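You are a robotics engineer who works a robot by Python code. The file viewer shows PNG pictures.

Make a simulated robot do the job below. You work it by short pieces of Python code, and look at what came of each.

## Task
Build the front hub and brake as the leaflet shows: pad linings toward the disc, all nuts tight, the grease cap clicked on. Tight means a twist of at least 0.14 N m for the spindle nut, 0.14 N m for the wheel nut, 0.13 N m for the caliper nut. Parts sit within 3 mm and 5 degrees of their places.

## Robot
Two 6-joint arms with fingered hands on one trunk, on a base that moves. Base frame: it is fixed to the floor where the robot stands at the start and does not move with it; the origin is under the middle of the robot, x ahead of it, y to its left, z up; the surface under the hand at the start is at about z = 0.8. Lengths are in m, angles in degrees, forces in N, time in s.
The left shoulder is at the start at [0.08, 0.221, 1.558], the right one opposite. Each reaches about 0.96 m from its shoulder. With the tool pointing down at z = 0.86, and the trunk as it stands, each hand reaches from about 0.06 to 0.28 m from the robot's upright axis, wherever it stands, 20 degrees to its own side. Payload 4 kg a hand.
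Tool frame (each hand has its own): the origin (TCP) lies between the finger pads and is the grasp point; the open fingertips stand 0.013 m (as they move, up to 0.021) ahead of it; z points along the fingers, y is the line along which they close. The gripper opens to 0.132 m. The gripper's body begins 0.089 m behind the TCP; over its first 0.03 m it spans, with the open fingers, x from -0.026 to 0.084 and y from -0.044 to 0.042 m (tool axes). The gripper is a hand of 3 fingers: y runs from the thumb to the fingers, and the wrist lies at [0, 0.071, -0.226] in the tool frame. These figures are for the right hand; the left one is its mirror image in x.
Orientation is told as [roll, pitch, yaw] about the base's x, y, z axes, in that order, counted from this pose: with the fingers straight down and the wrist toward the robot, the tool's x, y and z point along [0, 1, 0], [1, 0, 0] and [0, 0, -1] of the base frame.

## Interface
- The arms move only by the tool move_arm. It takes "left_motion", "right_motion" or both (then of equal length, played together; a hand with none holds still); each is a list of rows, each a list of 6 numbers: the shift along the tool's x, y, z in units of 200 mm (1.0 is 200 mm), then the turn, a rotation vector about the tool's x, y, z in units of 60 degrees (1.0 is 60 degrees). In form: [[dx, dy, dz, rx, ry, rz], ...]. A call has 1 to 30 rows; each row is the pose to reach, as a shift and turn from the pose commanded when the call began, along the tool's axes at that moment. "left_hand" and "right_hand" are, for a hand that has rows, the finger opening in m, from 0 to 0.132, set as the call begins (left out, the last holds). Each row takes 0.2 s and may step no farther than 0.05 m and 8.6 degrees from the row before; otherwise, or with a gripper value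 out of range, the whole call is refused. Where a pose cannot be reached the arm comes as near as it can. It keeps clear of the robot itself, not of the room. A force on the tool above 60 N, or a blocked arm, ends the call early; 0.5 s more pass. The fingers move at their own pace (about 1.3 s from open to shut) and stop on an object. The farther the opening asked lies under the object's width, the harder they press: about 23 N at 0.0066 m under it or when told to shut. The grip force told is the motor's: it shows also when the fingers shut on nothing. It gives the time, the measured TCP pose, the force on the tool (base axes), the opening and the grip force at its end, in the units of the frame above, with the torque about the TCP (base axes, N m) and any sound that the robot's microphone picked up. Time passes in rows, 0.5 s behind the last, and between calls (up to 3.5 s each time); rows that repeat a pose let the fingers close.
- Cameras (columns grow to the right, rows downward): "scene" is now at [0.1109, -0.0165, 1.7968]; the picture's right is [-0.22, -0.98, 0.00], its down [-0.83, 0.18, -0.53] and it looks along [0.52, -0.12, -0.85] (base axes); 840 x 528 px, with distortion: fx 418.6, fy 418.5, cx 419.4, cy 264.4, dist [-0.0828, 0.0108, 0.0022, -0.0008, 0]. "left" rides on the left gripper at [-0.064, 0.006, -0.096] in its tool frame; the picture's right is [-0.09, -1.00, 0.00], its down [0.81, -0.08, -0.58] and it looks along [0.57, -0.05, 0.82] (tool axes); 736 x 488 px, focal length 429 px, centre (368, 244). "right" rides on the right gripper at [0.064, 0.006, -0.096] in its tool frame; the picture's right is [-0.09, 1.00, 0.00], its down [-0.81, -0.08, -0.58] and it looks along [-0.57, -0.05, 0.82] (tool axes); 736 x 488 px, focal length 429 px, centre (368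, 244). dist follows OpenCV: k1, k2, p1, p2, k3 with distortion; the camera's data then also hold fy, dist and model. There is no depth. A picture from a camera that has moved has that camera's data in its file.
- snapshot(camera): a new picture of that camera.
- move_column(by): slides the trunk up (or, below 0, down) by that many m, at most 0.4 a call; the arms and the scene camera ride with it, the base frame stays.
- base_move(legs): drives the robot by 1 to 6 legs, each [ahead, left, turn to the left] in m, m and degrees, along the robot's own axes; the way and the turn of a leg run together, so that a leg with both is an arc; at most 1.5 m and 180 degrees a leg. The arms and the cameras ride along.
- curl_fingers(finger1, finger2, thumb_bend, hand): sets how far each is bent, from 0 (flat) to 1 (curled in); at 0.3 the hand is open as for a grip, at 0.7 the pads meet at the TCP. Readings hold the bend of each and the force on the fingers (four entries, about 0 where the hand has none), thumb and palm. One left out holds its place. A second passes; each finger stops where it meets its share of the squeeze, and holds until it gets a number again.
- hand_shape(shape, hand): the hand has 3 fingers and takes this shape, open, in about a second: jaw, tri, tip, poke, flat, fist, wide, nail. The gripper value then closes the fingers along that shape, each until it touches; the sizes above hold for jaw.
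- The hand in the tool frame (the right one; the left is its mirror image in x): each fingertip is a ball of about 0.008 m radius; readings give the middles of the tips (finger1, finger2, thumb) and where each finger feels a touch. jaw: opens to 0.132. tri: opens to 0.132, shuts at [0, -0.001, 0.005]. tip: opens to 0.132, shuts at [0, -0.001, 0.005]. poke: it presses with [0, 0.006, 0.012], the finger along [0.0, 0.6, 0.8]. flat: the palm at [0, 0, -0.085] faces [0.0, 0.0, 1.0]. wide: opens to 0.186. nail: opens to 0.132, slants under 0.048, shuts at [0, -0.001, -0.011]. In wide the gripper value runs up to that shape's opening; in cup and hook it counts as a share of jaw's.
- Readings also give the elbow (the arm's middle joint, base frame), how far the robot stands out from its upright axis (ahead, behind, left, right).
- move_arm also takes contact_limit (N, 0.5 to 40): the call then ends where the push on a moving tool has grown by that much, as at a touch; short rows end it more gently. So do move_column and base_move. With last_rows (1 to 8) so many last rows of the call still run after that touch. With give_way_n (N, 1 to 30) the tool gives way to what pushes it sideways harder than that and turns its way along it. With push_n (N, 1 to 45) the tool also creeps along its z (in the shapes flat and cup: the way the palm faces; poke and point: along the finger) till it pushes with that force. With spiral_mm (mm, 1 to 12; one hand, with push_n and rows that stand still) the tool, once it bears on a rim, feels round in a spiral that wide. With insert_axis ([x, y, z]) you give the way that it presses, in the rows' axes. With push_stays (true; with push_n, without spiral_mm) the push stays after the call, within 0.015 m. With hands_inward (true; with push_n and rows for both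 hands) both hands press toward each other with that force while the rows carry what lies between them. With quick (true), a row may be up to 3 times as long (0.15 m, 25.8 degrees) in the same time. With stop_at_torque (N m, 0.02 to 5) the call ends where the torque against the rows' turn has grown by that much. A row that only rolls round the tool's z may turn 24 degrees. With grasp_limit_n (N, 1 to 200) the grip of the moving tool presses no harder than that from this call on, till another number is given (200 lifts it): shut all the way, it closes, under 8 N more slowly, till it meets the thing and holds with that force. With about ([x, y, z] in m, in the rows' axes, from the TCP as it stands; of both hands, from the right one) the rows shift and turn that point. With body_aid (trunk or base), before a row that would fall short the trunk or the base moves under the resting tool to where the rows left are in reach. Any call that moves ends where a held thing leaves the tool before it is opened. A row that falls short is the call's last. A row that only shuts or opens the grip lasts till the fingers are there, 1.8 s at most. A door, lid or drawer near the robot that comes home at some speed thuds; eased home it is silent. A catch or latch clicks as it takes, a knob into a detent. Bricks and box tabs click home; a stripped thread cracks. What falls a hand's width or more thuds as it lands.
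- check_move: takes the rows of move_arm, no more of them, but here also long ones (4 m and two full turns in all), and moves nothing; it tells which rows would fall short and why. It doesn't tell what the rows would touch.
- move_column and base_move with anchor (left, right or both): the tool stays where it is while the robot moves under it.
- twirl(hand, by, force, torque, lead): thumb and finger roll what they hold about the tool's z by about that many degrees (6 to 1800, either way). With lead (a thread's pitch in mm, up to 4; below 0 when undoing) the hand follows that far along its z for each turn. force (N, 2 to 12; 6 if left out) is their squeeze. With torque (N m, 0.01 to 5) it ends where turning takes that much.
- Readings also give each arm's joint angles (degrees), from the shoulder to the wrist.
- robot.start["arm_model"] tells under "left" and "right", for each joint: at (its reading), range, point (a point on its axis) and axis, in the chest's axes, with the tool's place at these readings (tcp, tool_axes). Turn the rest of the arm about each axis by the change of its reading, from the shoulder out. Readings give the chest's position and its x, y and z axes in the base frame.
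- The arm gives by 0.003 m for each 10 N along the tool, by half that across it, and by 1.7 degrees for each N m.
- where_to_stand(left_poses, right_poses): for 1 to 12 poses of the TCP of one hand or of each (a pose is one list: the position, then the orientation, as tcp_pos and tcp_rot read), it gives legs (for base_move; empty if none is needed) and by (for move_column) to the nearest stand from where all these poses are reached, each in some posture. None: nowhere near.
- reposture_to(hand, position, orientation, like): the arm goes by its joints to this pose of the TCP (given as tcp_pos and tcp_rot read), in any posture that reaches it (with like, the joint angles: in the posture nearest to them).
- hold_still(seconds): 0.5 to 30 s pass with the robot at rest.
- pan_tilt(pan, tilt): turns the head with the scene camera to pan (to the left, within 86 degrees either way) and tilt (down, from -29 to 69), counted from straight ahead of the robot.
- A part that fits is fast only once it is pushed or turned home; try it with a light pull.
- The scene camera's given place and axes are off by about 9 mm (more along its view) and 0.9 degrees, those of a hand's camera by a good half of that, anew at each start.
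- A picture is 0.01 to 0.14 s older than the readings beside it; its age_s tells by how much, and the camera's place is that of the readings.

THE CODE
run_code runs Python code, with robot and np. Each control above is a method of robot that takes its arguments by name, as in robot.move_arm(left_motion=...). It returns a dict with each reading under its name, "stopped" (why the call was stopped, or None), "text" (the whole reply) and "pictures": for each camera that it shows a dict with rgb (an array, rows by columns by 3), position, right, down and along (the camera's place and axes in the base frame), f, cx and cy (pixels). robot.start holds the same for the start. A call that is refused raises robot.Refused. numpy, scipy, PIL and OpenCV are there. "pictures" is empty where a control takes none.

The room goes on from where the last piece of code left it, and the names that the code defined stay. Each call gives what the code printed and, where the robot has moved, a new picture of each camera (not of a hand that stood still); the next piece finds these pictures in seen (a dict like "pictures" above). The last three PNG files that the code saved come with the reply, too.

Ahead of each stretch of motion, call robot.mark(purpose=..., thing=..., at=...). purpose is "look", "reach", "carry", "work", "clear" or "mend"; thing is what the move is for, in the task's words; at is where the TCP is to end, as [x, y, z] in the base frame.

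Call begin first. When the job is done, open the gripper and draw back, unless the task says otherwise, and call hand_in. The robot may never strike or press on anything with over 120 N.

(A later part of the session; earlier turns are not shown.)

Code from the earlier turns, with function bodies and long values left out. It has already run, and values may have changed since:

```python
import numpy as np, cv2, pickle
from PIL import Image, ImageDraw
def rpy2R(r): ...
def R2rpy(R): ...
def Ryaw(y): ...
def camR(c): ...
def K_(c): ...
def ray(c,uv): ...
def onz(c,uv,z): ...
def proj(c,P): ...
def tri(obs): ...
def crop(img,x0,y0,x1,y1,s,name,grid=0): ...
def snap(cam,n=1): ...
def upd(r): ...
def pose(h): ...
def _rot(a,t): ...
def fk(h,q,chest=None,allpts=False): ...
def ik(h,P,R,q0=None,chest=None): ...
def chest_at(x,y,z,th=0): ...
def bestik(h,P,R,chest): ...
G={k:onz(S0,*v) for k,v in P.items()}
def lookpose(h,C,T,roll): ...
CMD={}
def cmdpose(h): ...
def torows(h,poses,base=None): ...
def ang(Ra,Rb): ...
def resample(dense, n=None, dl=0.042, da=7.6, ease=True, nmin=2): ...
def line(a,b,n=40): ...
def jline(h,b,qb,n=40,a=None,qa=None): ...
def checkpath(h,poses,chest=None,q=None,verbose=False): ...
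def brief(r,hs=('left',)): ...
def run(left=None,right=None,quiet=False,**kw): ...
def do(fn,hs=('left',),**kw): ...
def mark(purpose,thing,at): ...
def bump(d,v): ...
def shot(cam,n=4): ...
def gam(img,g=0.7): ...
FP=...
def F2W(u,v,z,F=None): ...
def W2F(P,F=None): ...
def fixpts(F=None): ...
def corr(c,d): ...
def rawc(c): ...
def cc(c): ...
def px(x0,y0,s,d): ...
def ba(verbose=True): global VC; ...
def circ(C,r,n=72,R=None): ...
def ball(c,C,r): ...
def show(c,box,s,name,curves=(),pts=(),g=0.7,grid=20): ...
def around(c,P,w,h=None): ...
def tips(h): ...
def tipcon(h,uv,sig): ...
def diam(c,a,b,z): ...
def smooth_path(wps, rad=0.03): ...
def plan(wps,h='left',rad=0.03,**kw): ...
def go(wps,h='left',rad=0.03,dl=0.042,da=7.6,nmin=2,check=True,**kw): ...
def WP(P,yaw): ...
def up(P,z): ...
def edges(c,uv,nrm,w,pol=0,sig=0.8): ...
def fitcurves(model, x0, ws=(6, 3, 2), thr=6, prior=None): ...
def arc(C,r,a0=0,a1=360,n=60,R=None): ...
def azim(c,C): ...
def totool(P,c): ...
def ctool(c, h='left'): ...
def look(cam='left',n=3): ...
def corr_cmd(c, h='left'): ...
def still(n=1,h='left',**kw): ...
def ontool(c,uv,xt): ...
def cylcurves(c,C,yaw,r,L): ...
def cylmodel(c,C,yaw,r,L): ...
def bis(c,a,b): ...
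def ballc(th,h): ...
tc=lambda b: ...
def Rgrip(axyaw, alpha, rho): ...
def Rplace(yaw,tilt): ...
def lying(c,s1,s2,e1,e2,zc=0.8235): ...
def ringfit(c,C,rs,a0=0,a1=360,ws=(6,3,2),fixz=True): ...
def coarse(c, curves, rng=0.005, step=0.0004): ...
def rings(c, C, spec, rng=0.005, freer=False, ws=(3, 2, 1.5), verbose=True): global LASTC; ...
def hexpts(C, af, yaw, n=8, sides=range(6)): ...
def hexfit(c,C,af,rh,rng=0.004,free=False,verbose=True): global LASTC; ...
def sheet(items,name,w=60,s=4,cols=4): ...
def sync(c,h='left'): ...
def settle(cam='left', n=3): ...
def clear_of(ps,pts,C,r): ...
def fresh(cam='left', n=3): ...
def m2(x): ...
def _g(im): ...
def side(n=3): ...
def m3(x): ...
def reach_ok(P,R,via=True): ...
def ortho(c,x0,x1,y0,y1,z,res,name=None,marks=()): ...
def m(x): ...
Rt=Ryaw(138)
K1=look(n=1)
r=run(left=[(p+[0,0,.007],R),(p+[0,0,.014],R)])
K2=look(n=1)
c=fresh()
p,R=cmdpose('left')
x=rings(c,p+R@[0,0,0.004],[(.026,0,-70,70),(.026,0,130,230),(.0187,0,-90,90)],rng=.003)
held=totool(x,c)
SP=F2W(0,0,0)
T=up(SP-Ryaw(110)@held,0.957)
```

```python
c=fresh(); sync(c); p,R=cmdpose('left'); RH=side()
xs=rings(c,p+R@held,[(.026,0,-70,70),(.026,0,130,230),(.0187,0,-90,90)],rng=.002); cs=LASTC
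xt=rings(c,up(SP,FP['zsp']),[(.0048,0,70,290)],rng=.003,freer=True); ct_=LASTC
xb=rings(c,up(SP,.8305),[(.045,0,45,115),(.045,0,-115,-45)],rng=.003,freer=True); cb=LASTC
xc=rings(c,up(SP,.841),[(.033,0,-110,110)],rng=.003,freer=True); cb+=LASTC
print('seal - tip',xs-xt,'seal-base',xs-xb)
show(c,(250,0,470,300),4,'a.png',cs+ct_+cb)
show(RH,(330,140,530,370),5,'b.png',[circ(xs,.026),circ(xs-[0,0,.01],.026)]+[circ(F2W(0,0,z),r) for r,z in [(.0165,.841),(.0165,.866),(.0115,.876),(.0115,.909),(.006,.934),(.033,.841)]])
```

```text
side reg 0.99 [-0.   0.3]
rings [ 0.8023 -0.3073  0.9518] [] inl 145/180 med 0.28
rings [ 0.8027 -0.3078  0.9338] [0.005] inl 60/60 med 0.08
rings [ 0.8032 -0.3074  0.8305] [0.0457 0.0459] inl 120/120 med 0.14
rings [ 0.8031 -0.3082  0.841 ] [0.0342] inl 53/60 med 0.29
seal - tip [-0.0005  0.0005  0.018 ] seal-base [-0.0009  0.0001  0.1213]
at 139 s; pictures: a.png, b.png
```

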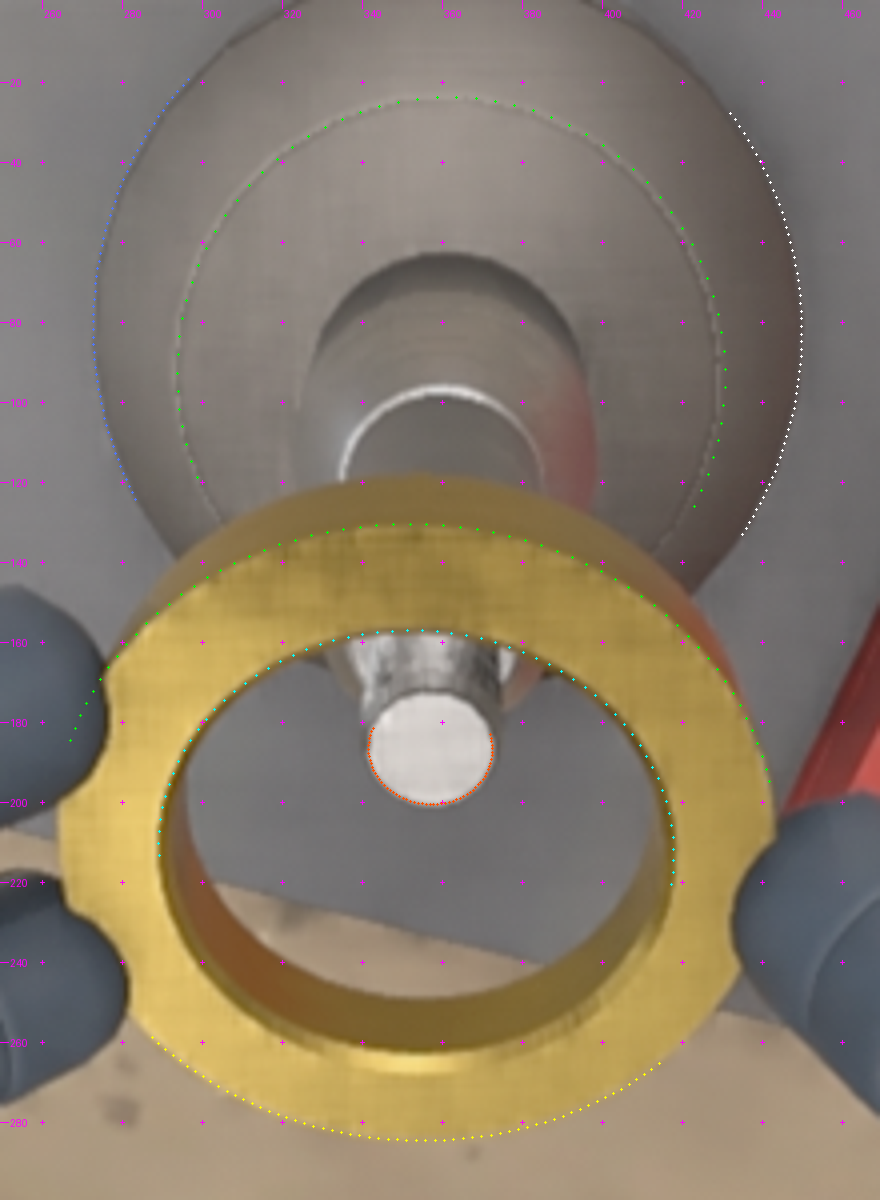

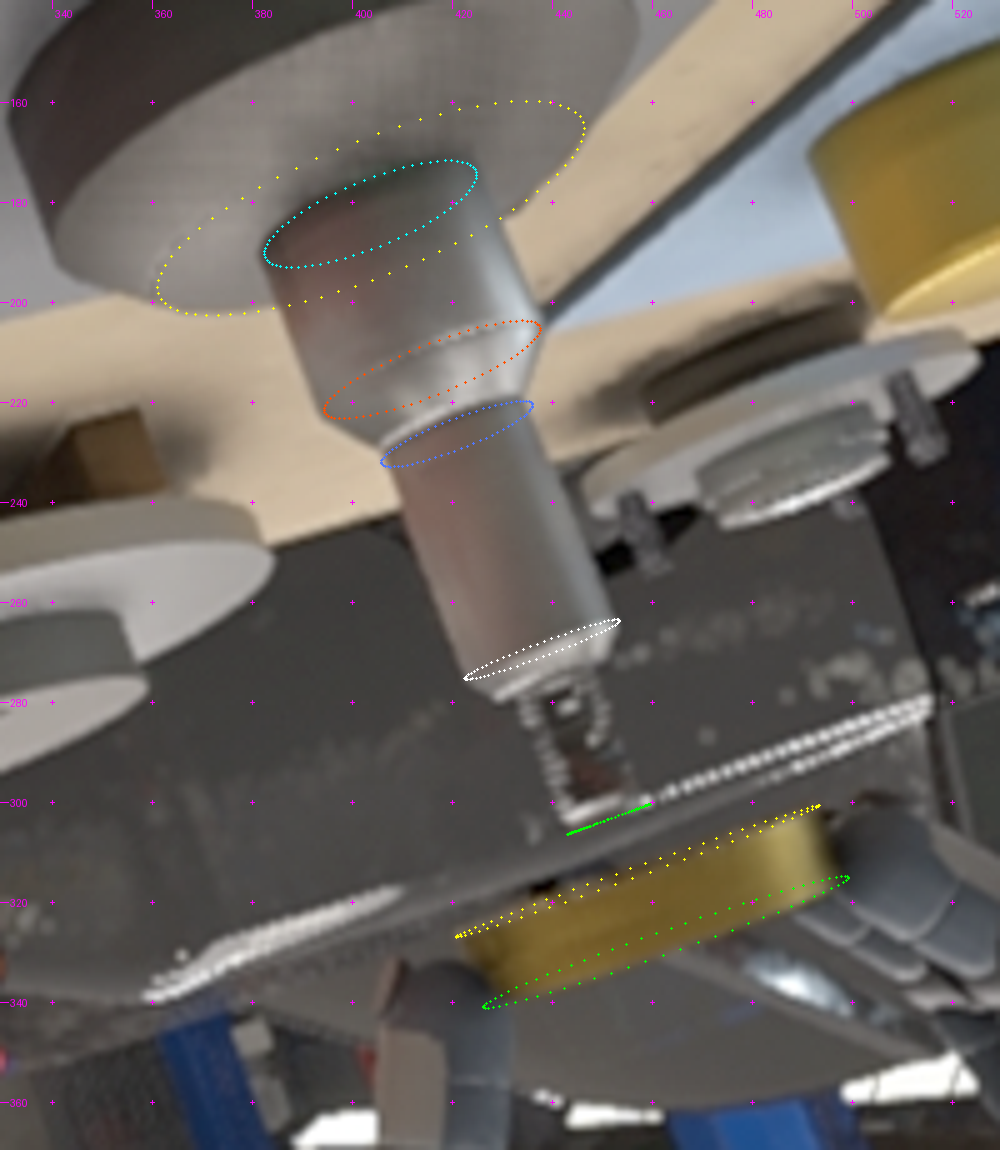

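```python
d=np.r_[((xt+xb)/2-xs)[:2],0]; Rt=Ryaw(110); T=p+d
mark('carry','seal',up(T,0.855))
run(left=[(up(T,z),Rt) for z in (0.948,0.932,0.914,0.899,0.890)],quiet=True)
c=look(n=2); p,R=ctool(c)
xs=rings(c,p+R@held,[(.026,0,-70,70),(.026,0,130,230),(.0187,0,-90,90)],rng=.002)
xb=rings(c,up(SP,.8305),[(.0458,0,45,100),(.0458,0,-100,-45)],rng=.002); print(xb-xs)
d=np.r_[(xb-xs)[:2],0]; assert np.linalg.norm(d)<0.003
T=cmdpose('left')[0]+d
r=run(left=[(up(T,z),Rt) for z in np.arange(0.886,0.850,-0.004)],contact_limit=3)
RH=side(); show(RH,(330,120,510,300),5,'b.png',[circ(up(SP,.851),.026)])
```

```text
rings [ 0.8048 -0.3095  0.8851] [] inl 138/180 med 0.28
rings [ 0.8033 -0.3078  0.8305] [] inl 113/120 med 0.22
[-0.0015  0.0018 -0.0546]
t=142.6 stopped=stopped in row 10 (left hand): the force on the tool changed by as much as was asked; the commanded pose now lies on the row's line, as far along as the tool got
 left pos [0.8021, -0.3079, 0.8538] rot [-0.1, 0.5, 109.8] F [-0.1, -0.6, -0.5] T [0.01, 0.0, 0.01] open 0.0443 grip 7.6
 left_touch: [[-0.0105, 0.0238, 0.0052], [0.0105, 0.0233, 0.0057], [-0.0011, -0.0255, 0.0052]]
 left joints allow a turn about the tool's z of: [70.0, -30.0]
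 stopped in row 10 (left hand): the force on the tool changed by as much as was asked; the commanded pose now lies on the row's line, as far along as the tool got
side reg 0.99 [-0.   0.4]
at 143 s; pictures: scene, left, b.png
```

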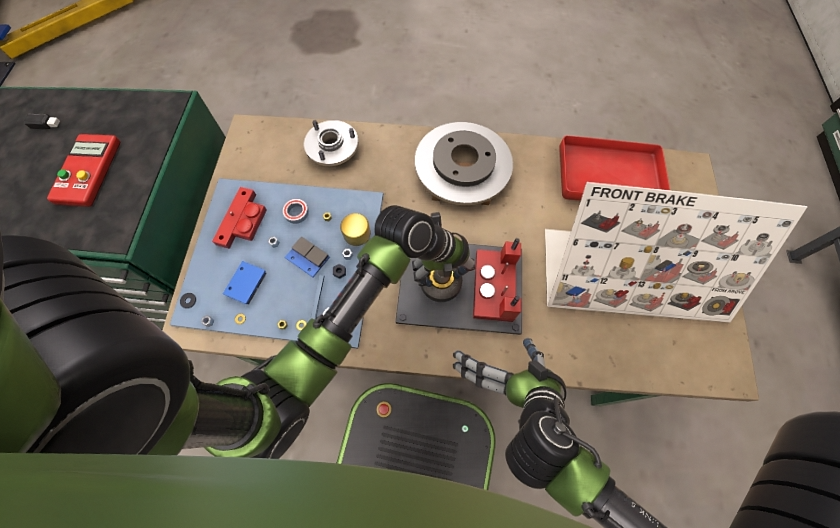

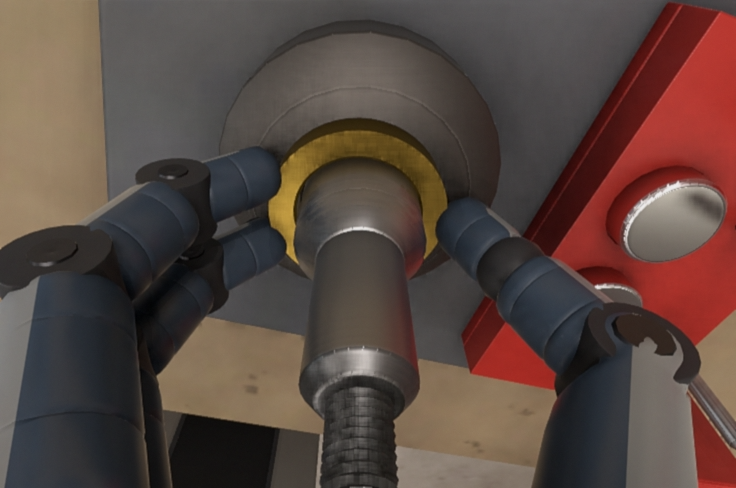

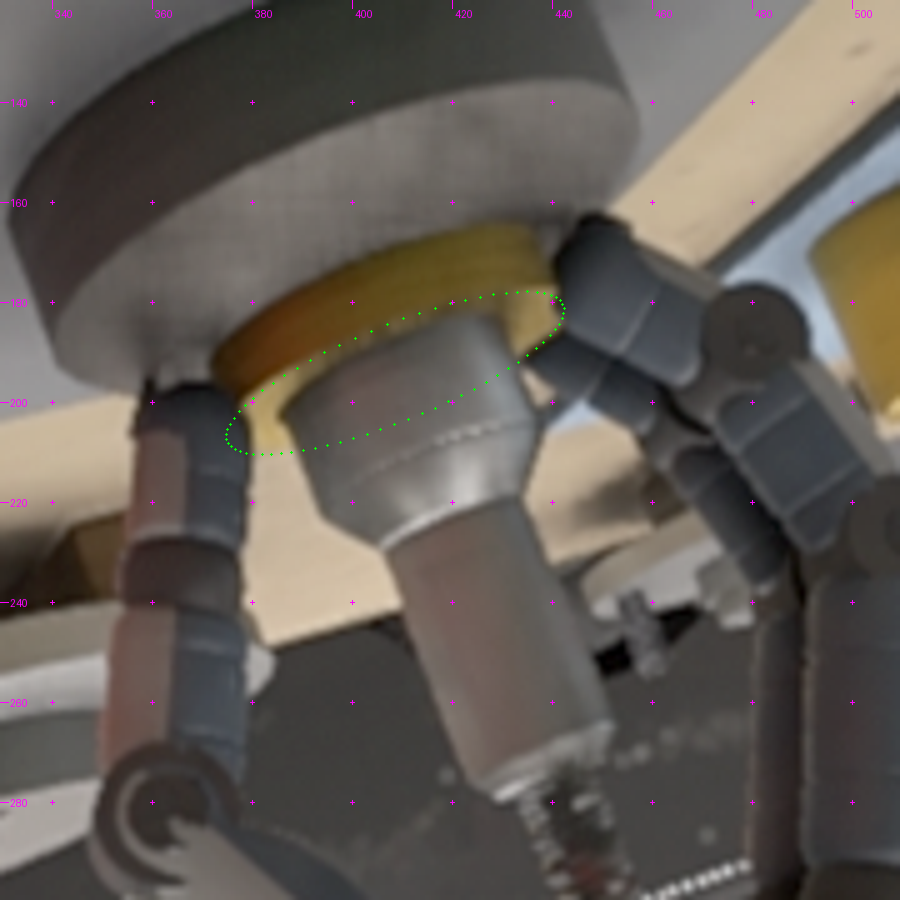

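```python
p,R=cmdpose('left'); T=up(G['brgR'],0.855)
mark('clear','seal',up(p,0.96))
ps,cp=plan([WP(up(p,0.968),110),WP([0.83,-0.2,0.968],114),WP(up(T,0.90)+[-0.005,-0.02,0],124),WP(T,125)],rad=0.025)
ps=[(p+[0,0,.001],R),(p+[0,0,.003],R)]+ps; print(cp,len(ps))
i=[k for k,(q,_) in enumerate(ps) if q[2]>0.955][0]+1
print([np.round(q,3).tolist() for q,_ in ps[:i+2]])
assert robot.check_move(left_motion=torows('left',ps))['text'].startswith('every')
mark('reach','inner bearing',up(T,0.824))
run(left=ps,left_hand=0.074)
```

```text
{'err': np.float64(0.0), 'margin': np.float64(18.6), 'jump': np.float64(6.8), 'elbow': 80, 'q': array([ 31.,  13.,   0.,  80.,  40., -90.,  95.])} 16
[[0.802, -0.308, 0.855], [0.802, -0.308, 0.857], [0.802, -0.308, 0.876], [0.802, -0.308, 0.917], [0.803, -0.305, 0.958], [0.812, -0.269, 0.968], [0.823, -0.229, 0.968]]
!! off from commanded left [-0.0005 -0.0011  0.003 ] 0.19999999999998552
t=146.9 stopped=None
 left pos [0.8959, 0.062, 0.858] rot [0.0, 0.0, 125.2] F [0.1, -0.1, 0.9] T [-0.01, 0.01, 0.03] open 0.0733 grip 0.0
 left joints allow a turn about the tool's z of: [40.0, -70.0]
at 147 s; pictures: scene, left
```

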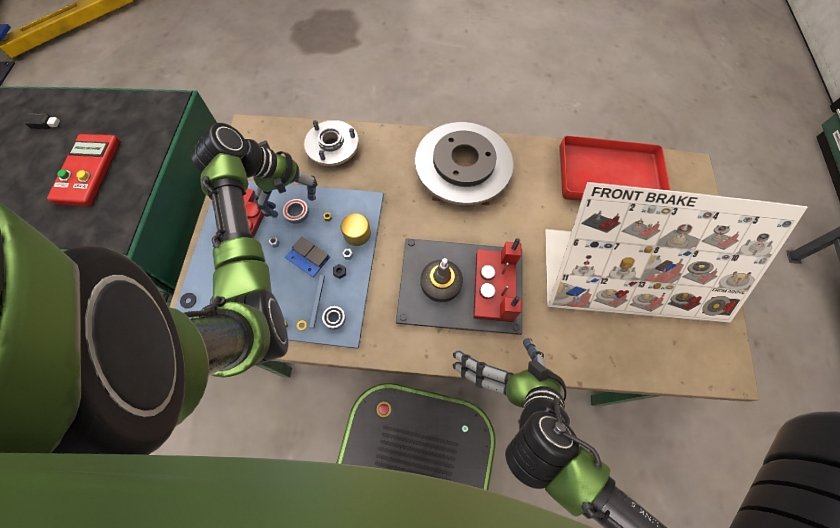

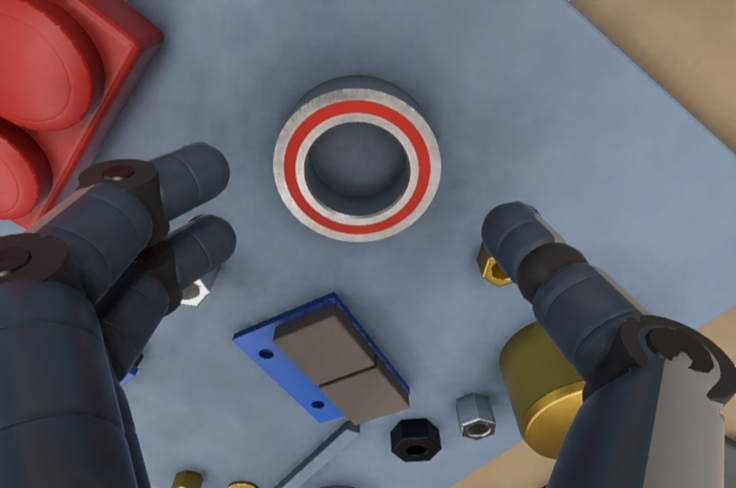

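```python
c=fresh(); sync(c); HB=c
specR=[(.029,0),(.0252,0),(.0214,0)]
x=rings(c,up(G['brgR'],.825),specR,rng=.003,freer=True); print(ctool(c)[0])
Rt=Ryaw(125); T=up(x-Rt@np.array([0,0.001,0]),0.8235)
mark('reach','inner bearing',T)
go([(up(T,0.842),Rt),(T,Rt)],rad=0.008,dl=0.018,nmin=4,left_hand=0.068)
r=still(2,left_hand=0.0,grasp_limit_n=20); print(r['left_fingertips'],r['left_finger forces'])
K1=look(n=1); p,R=cmdpose('left')
mark('carry','inner bearing',p+[0,0,.012])
r=run(left=[(p+[0,0,.005],R),(p+[0,0,.012],R)]); print(r['left_fingertips'],r['left_finger forces'])
K2=look(n=1)
Image.fromarray(np.hstack([np.array(crop(gam(k['rgb']),220,100,500,340,3,None,20)) for k in(K1,K2)])).save('a.png')
```

```text
rings [0.8958 0.0629 0.825 ] [0.0291 0.0253 0.0215] inl 180/180 med 0.09
[0.896  0.0615 0.8586]
t=148.1 stopped=None
 left pos [0.8961, 0.0634, 0.8225] rot [0.0, 0.0, 125.2] F [-0.7, -0.6, 1.0] T [0.05, 0.02, 0.01] open 0.0678 grip 0.1
 left_touch: [[-0.0106, 0.0427, 0.0135], -, -]
 left joints allow a turn about the tool's z of: [60.0, -70.0]
t=149.6 stopped=None
 left pos [0.8957, 0.0635, 0.8222] rot [0.0, -0.1, 125.2] F [0.4, 0.6, 1.7] T [0.07, 0.06, -0.02] open 0.0509 grip 19.6
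 left_mean force: [-0.25, 0.38, 1.42]
 left_touch: [[-0.0096, 0.0299, 0.0058], [0.0104, 0.0292, 0.0058], [-0.0003, -0.0275, 0.003]]
 right_mean force: [0.21, 0.2, -0.02]
 left joints allow a turn about the tool's z of: [60.0, -70.0]
[[-0.0123, 0.0342, 0.0048], [0.0126, 0.0328, 0.0047], [-0.0002, -0.0323, 0.0028]] [10.4, 10.6, 0.0, 0.1, 18.5, 0.0]
t=150.6 stopped=None
 left pos [0.8973, 0.0636, 0.8338] rot [0.1, -0.1, 125.1] F [-0.5, 0.5, -2.0] T [-0.02, -0.01, 0.02] open 0.0507 grip 19.5
 left_touch: [[-0.0097, 0.0293, 0.0048], [0.0108, 0.0277, 0.0043], [-0.0011, -0.027, 0.0036]]
 left joints allow a turn about the tool's z of: [50.0, -70.0]
[[-0.0123, 0.0342, 0.0048], [0.0126, 0.0328, 0.0047], [-0.0002, -0.0323, 0.0028]] [9.9, 9.7, 0.0, 0.0, 19.3, 0.0]
at 151 s; pictures: scene, left, a.png
```

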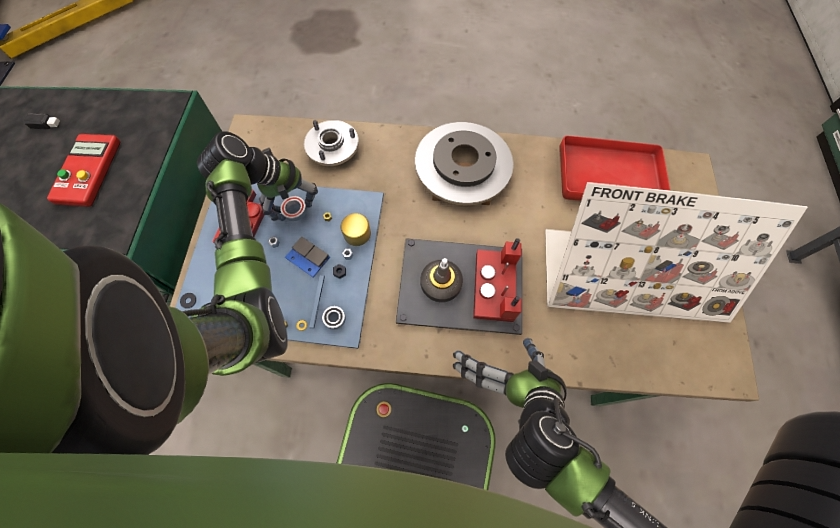

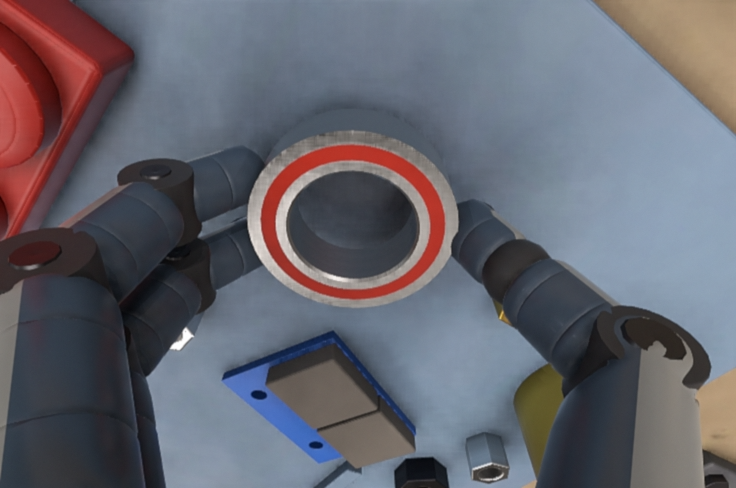

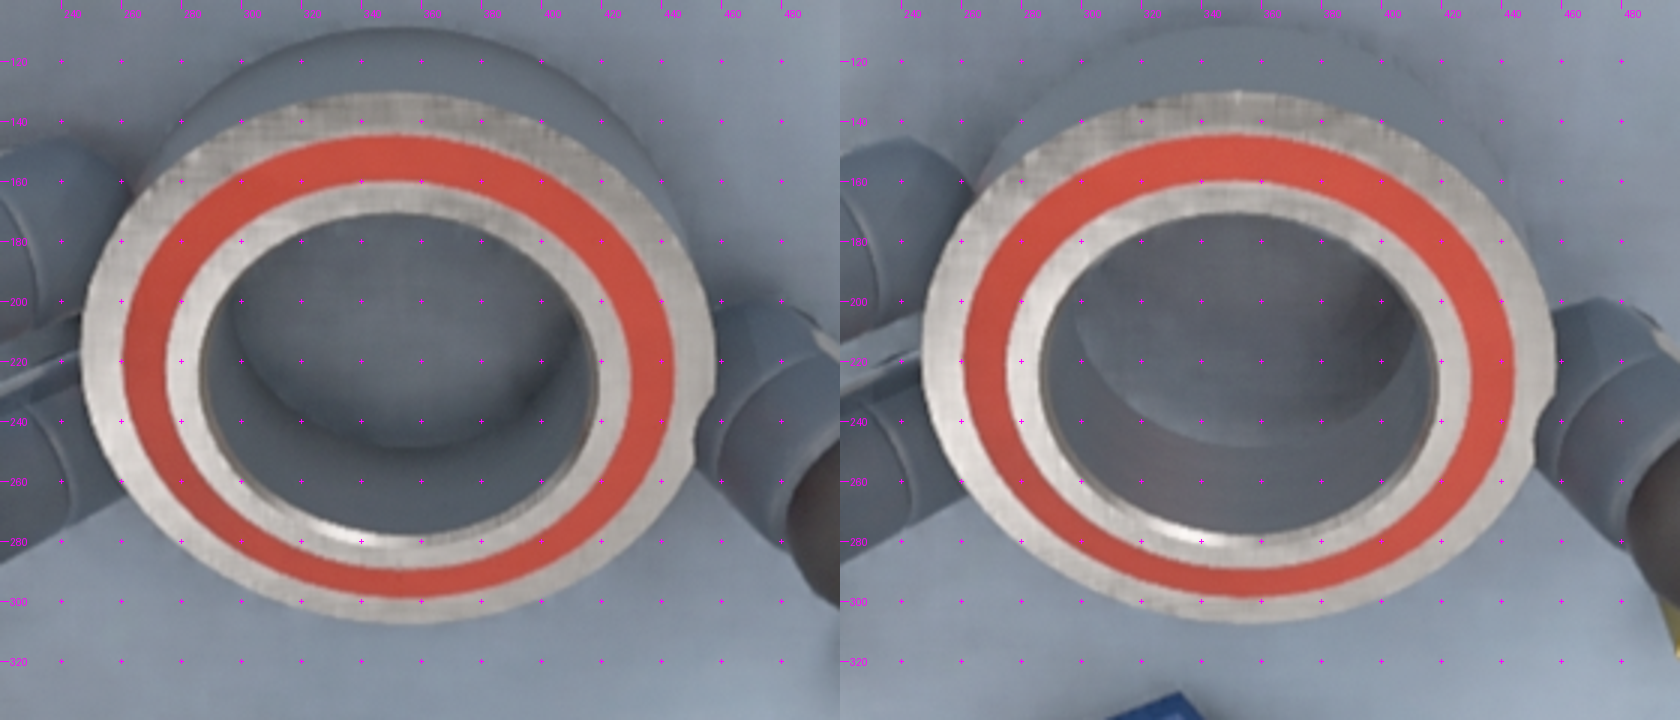

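```python
c=fresh(); sync(c); p,R=cmdpose('left')
specR=[(.0291,0),(.0253,0),(.0215,0)]
x=rings(c,p+R@[0,0.001,-0.003],specR,rng=.003); held=totool(x,c); print(held)
T=up(SP-Ryaw(110)@held,0.957)
mark('carry','inner bearing',up(T,0.865))
go([WP(up(p,0.87)+[-0.003,-0.01,0],123),WP([0.85,-0.11,0.935],116),WP([0.82,-0.23,0.96],112),WP(T,110)],rad=0.04,dl=0.024,da=5)
def spindle_in(c):
    xt=rings(c,up(SP,FP['zsp']),[(.005,0,70,290)],rng=.002)
    xb=rings(c,up(SP,.8305),[(.0458,0,45,100),(.0458,0,-100,-45)],rng=.002)
    return xt,xb
settle(); c=fresh(); sync(c); p,R=cmdpose('left')
xs=rings(c,p+R@held,specR,rng=.002); xt,xb=spindle_in(c); print(xt-xs,xb-xs)
```

```text
rings [0.8953 0.0638 0.8377] [] inl 156/180 med 0.28
[-0.0008  0.0018 -0.003 ]
t=155.2 stopped=None
 left pos [0.8029, -0.3073, 0.9566] rot [0.0, -0.1, 109.9] F [0.6, -0.4, -2.3] T [0.01, 0.04, -0.03] open 0.0505 grip 20.5
 left_touch: [[-0.0111, 0.0281, 0.0057], [0.0103, 0.0273, 0.005], [-0.0006, -0.0265, 0.0036]]
 left joints allow a turn about the tool's z of: [50.0, -30.0]
rings [ 0.8036 -0.3055  0.9589] [] inl 167/180 med 0.25
rings [ 0.8035 -0.307   0.9338] [] inl 60/60 med 0.13
rings [ 0.8032 -0.3069  0.8305] [] inl 117/120 med 0.24
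[-0.0001 -0.0015 -0.0251] [-0.0004 -0.0014 -0.1284]
at 155 s; pictures: scene, left
```

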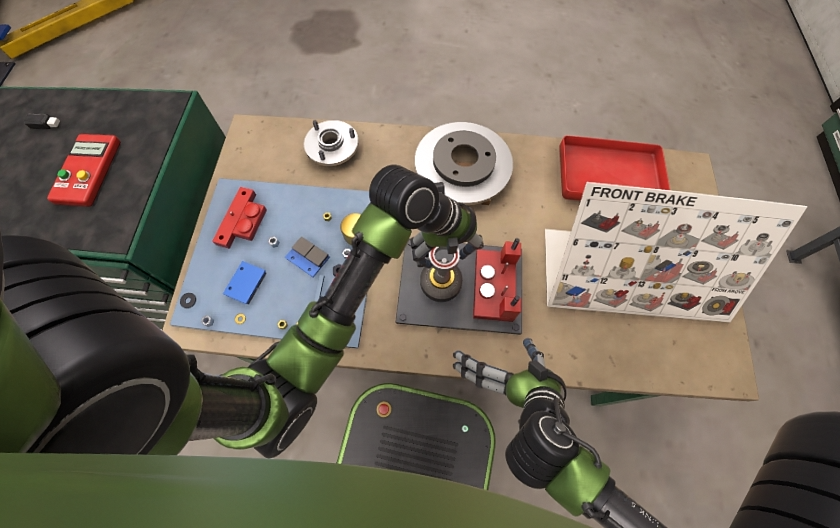

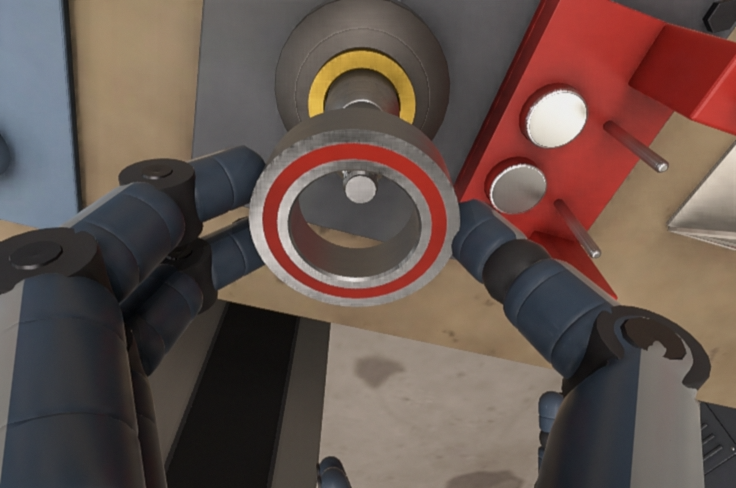

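```python
d=np.r_[((xt+xb)/2-xs)[:2],0]; Rt=Ryaw(110); T=p+d
mark('carry','inner bearing',up(T,0.865))
run(left=[(up(T,z),Rt) for z in (0.948,0.932,0.914,0.899,0.891)],quiet=True)
c=look(n=2); p,R=ctool(c)
xs=rings(c,p+R@held,specR,rng=.002)
xb=rings(c,up(SP,.8305),[(.0458,0,30,80),(.0458,0,-80,-30)],rng=.002); print(xb-xs)
d=np.r_[(xb-xs)[:2],0]; assert np.linalg.norm(d)<0.003
T=cmdpose('left')[0]+d*0.8
r=run(left=[(up(T,z),Rt) for z in np.arange(0.888,0.860,-0.0035)],contact_limit=6)
RH=side(); show(RH,(330,120,510,300),5,'b.png',[circ(up(SP,.851),.026),circ(up(SP,.868),.029)])
```

```text
rings [ 0.8034 -0.3068  0.8933] [] inl 147/180 med 0.31
rings [ 0.8034 -0.3079  0.8305] [] inl 106/120 med 0.19
[-0.     -0.0011 -0.0628]
t=159.5 stopped=stopped in row 9 (left hand): the force on the tool changed by as much as was asked; the commanded pose now lies on the row's line, as far along as the tool got
 left pos [0.8011, -0.3093, 0.8627] rot [0.0, -0.2, 109.9] F [1.5, 0.4, 0.5] T [0.04, -0.01, -0.01] open 0.0503 grip 20.2
 left_touch: [[-0.0099, 0.0284, 0.0057], [0.0096, 0.0269, 0.0043], [-0.001, -0.0263, 0.0052]]
 left joints allow a turn about the tool's z of: [70.0, -30.0]
 stopped in row 9 (left hand): the force on the tool changed by as much as was asked; the commanded pose now lies on the row's line, as far along as the tool got
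side reg 0.99 [-0.1  0.4]
at 159 s; pictures: scene, left, b.png
```

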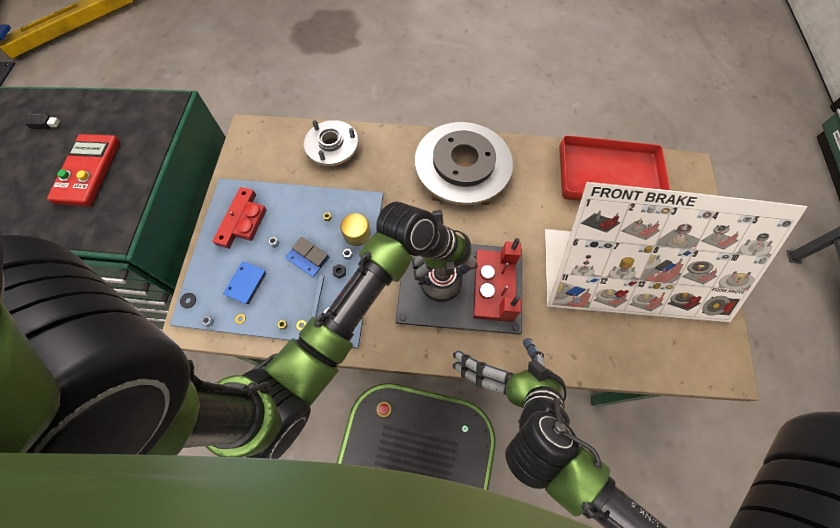

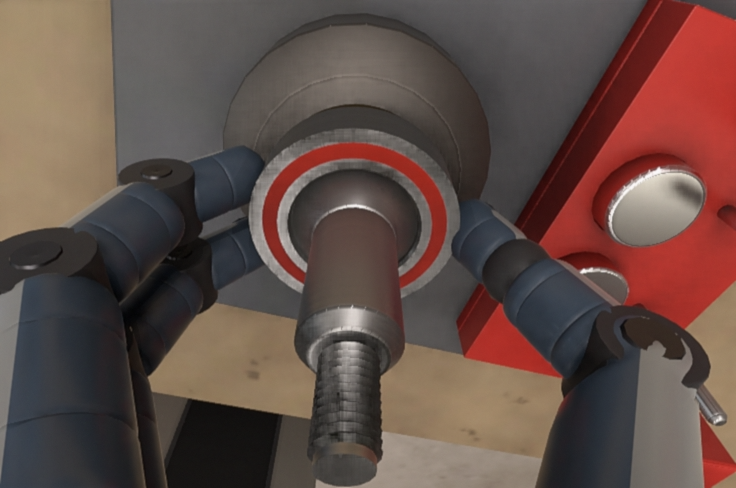

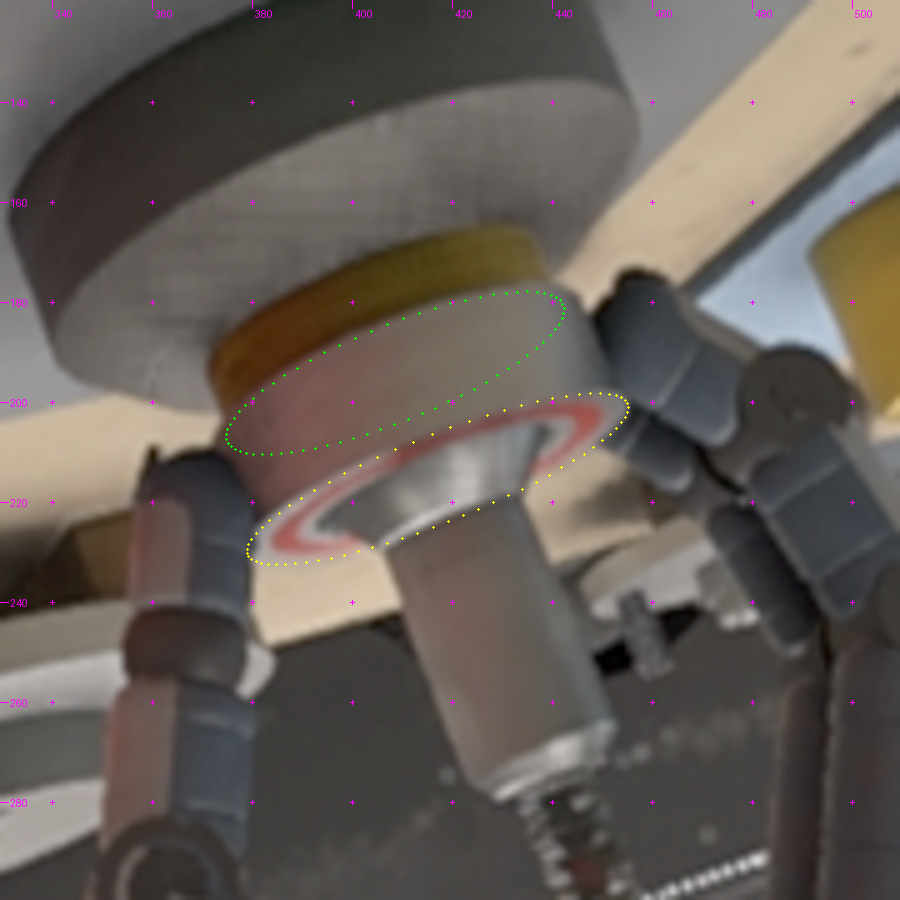

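```python
HC=(G['hubS1']+G['hubS2']+G['hubS3'])/3; print(HC,[np.degrees(np.arctan2(*(G[k]-HC)[1::-1])) for k in('hubS1','hubS2','hubS3')],np.linalg.norm(G['hubS1']-HC))
for P,y in ((up(HC,.845),141),(up(HC,.845),146),(up(HC,.89),141),(up(SP,1.0),95),(up(SP,.96),78),(up(SP,.93),66),(up(SP,.91),60)):
    o=ik('left',P,Ryaw(y),[10,30,0,50,40,-80,100]); print(P,y,np.round(o[0]),round(o[1],1))
p,R=cmdpose('left'); T=up(HC,0.895)
ps,cp=plan([WP(up(p,0.975),110),WP([0.93,-0.16,0.975],124),WP(up(T,0.93)+[-0.01,-0.012,0],140),WP(T,142)],rad=0.015)
ps=[(p+[0,0,.001],R),(p+[0,0,.003],R)]+ps; print(cp,len(ps),[np.round(q,3).tolist() for q,_ in ps[:8]])
assert robot.check_move(left_motion=torows('left',ps))['text'].startswith('every')
mark('reach','hub',up(T,0.85))
run(left=ps,left_hand=0.074)
```

```text
[1.0984 0.0386 0.8591] [np.float64(57.71475493726156), np.float64(-62.25926421254395), np.float64(178.51021426328896)] 0.05663658280721598
[1.0984 0.0386 0.845 ] 141 [ 19.  52.   0.  12.  46. -49.  95.] 7.0
[1.0984 0.0386 0.845 ] 146 [ 19.  52.   0.  12.  45. -46. 100.] 3.9
[1.0984 0.0386 0.89  ] 141 [ 19.  44.   0.  34.  38. -61. 108.] 0.0
[ 0.8034 -0.3075  1.    ] 95 [-19.   1.   0. 120.  37. -99. 127.] 0.0
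[ 0.8034 -0.3075  0.96  ] 78 [ -18.    2.    0.  112.   41. -104.  110.] 0.0
[ 0.8034 -0.3075  0.93  ] 66 [ -18.    3.    0.  105.   42. -107.   98.] 0.0
[ 0.8034 -0.3075  0.91  ] 60 [ -19.    3.    0.  101.   42. -109.   91.] 0.0
{'err': np.float64(0.0), 'margin': np.float64(24.4), 'jump': np.float64(11.9), 'elbow': 37, 'q': array([ 19.,  44.,   0.,  37.,  38., -62., 110.])} 18 [[0.801, -0.309, 0.864], [0.801, -0.309, 0.866], [0.801, -0.309, 0.885], [0.801, -0.309, 0.925], [0.801, -0.309, 0.964], [0.824, -0.283, 0.975], [0.85, -0.253, 0.975], [0.876, -0.222, 0.975]]
t=164.4 stopped=None
 left pos [1.0995, 0.0396, 0.8943] rot [0.1, 0.0, 142.2] F [-0.3, 0.1, -0.1] T [0.01, -0.02, 0.0] open 0.0723 grip 0.2
 left joints allow a turn about the tool's z of: [10.0, -40.0]
at 164 s; pictures: scene, left
```

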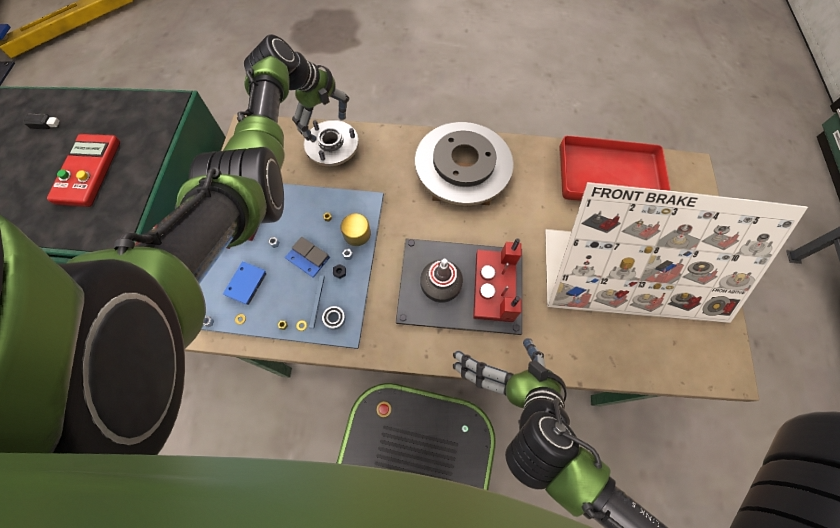

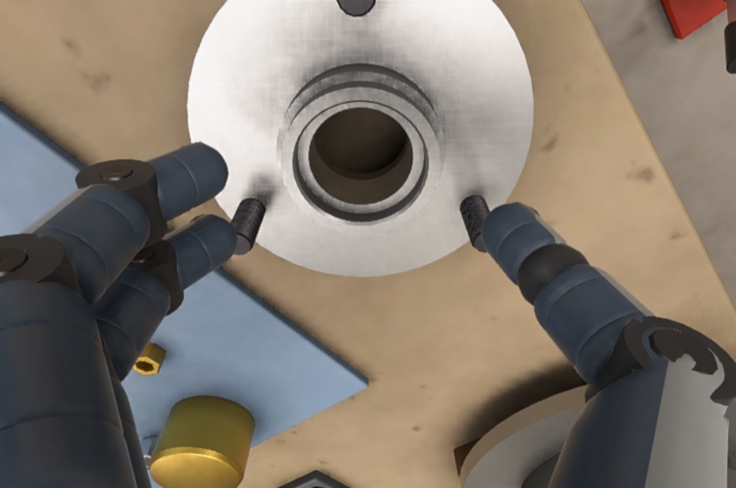

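```python
c=fresh(n=4); sync(c); HH=c
crop(gam(c['rgb'],1.0),180,0,545,290,4,'a.png',20)
prof=[(.04,.80),(.068,.826),(.068,.834),(.029,.834),(.029,.846),(.026,.852)]
r2=dict(VC['R2']); r3=dict(VC['R3'])
ia=show(r3,(435,190,535,255),12,None,[circ(up(HC,z),r) for r,z in prof],grid=10); ib=show(r2,(415,135,515,205),12,None,[circ(up(HC,z),r) for r,z in prof],grid=10)
Image.fromarray(np.vstack([np.array(ia),np.array(ib)])).save('b.png')
```

```text
at 164 s; pictures: a.png, b.png
```

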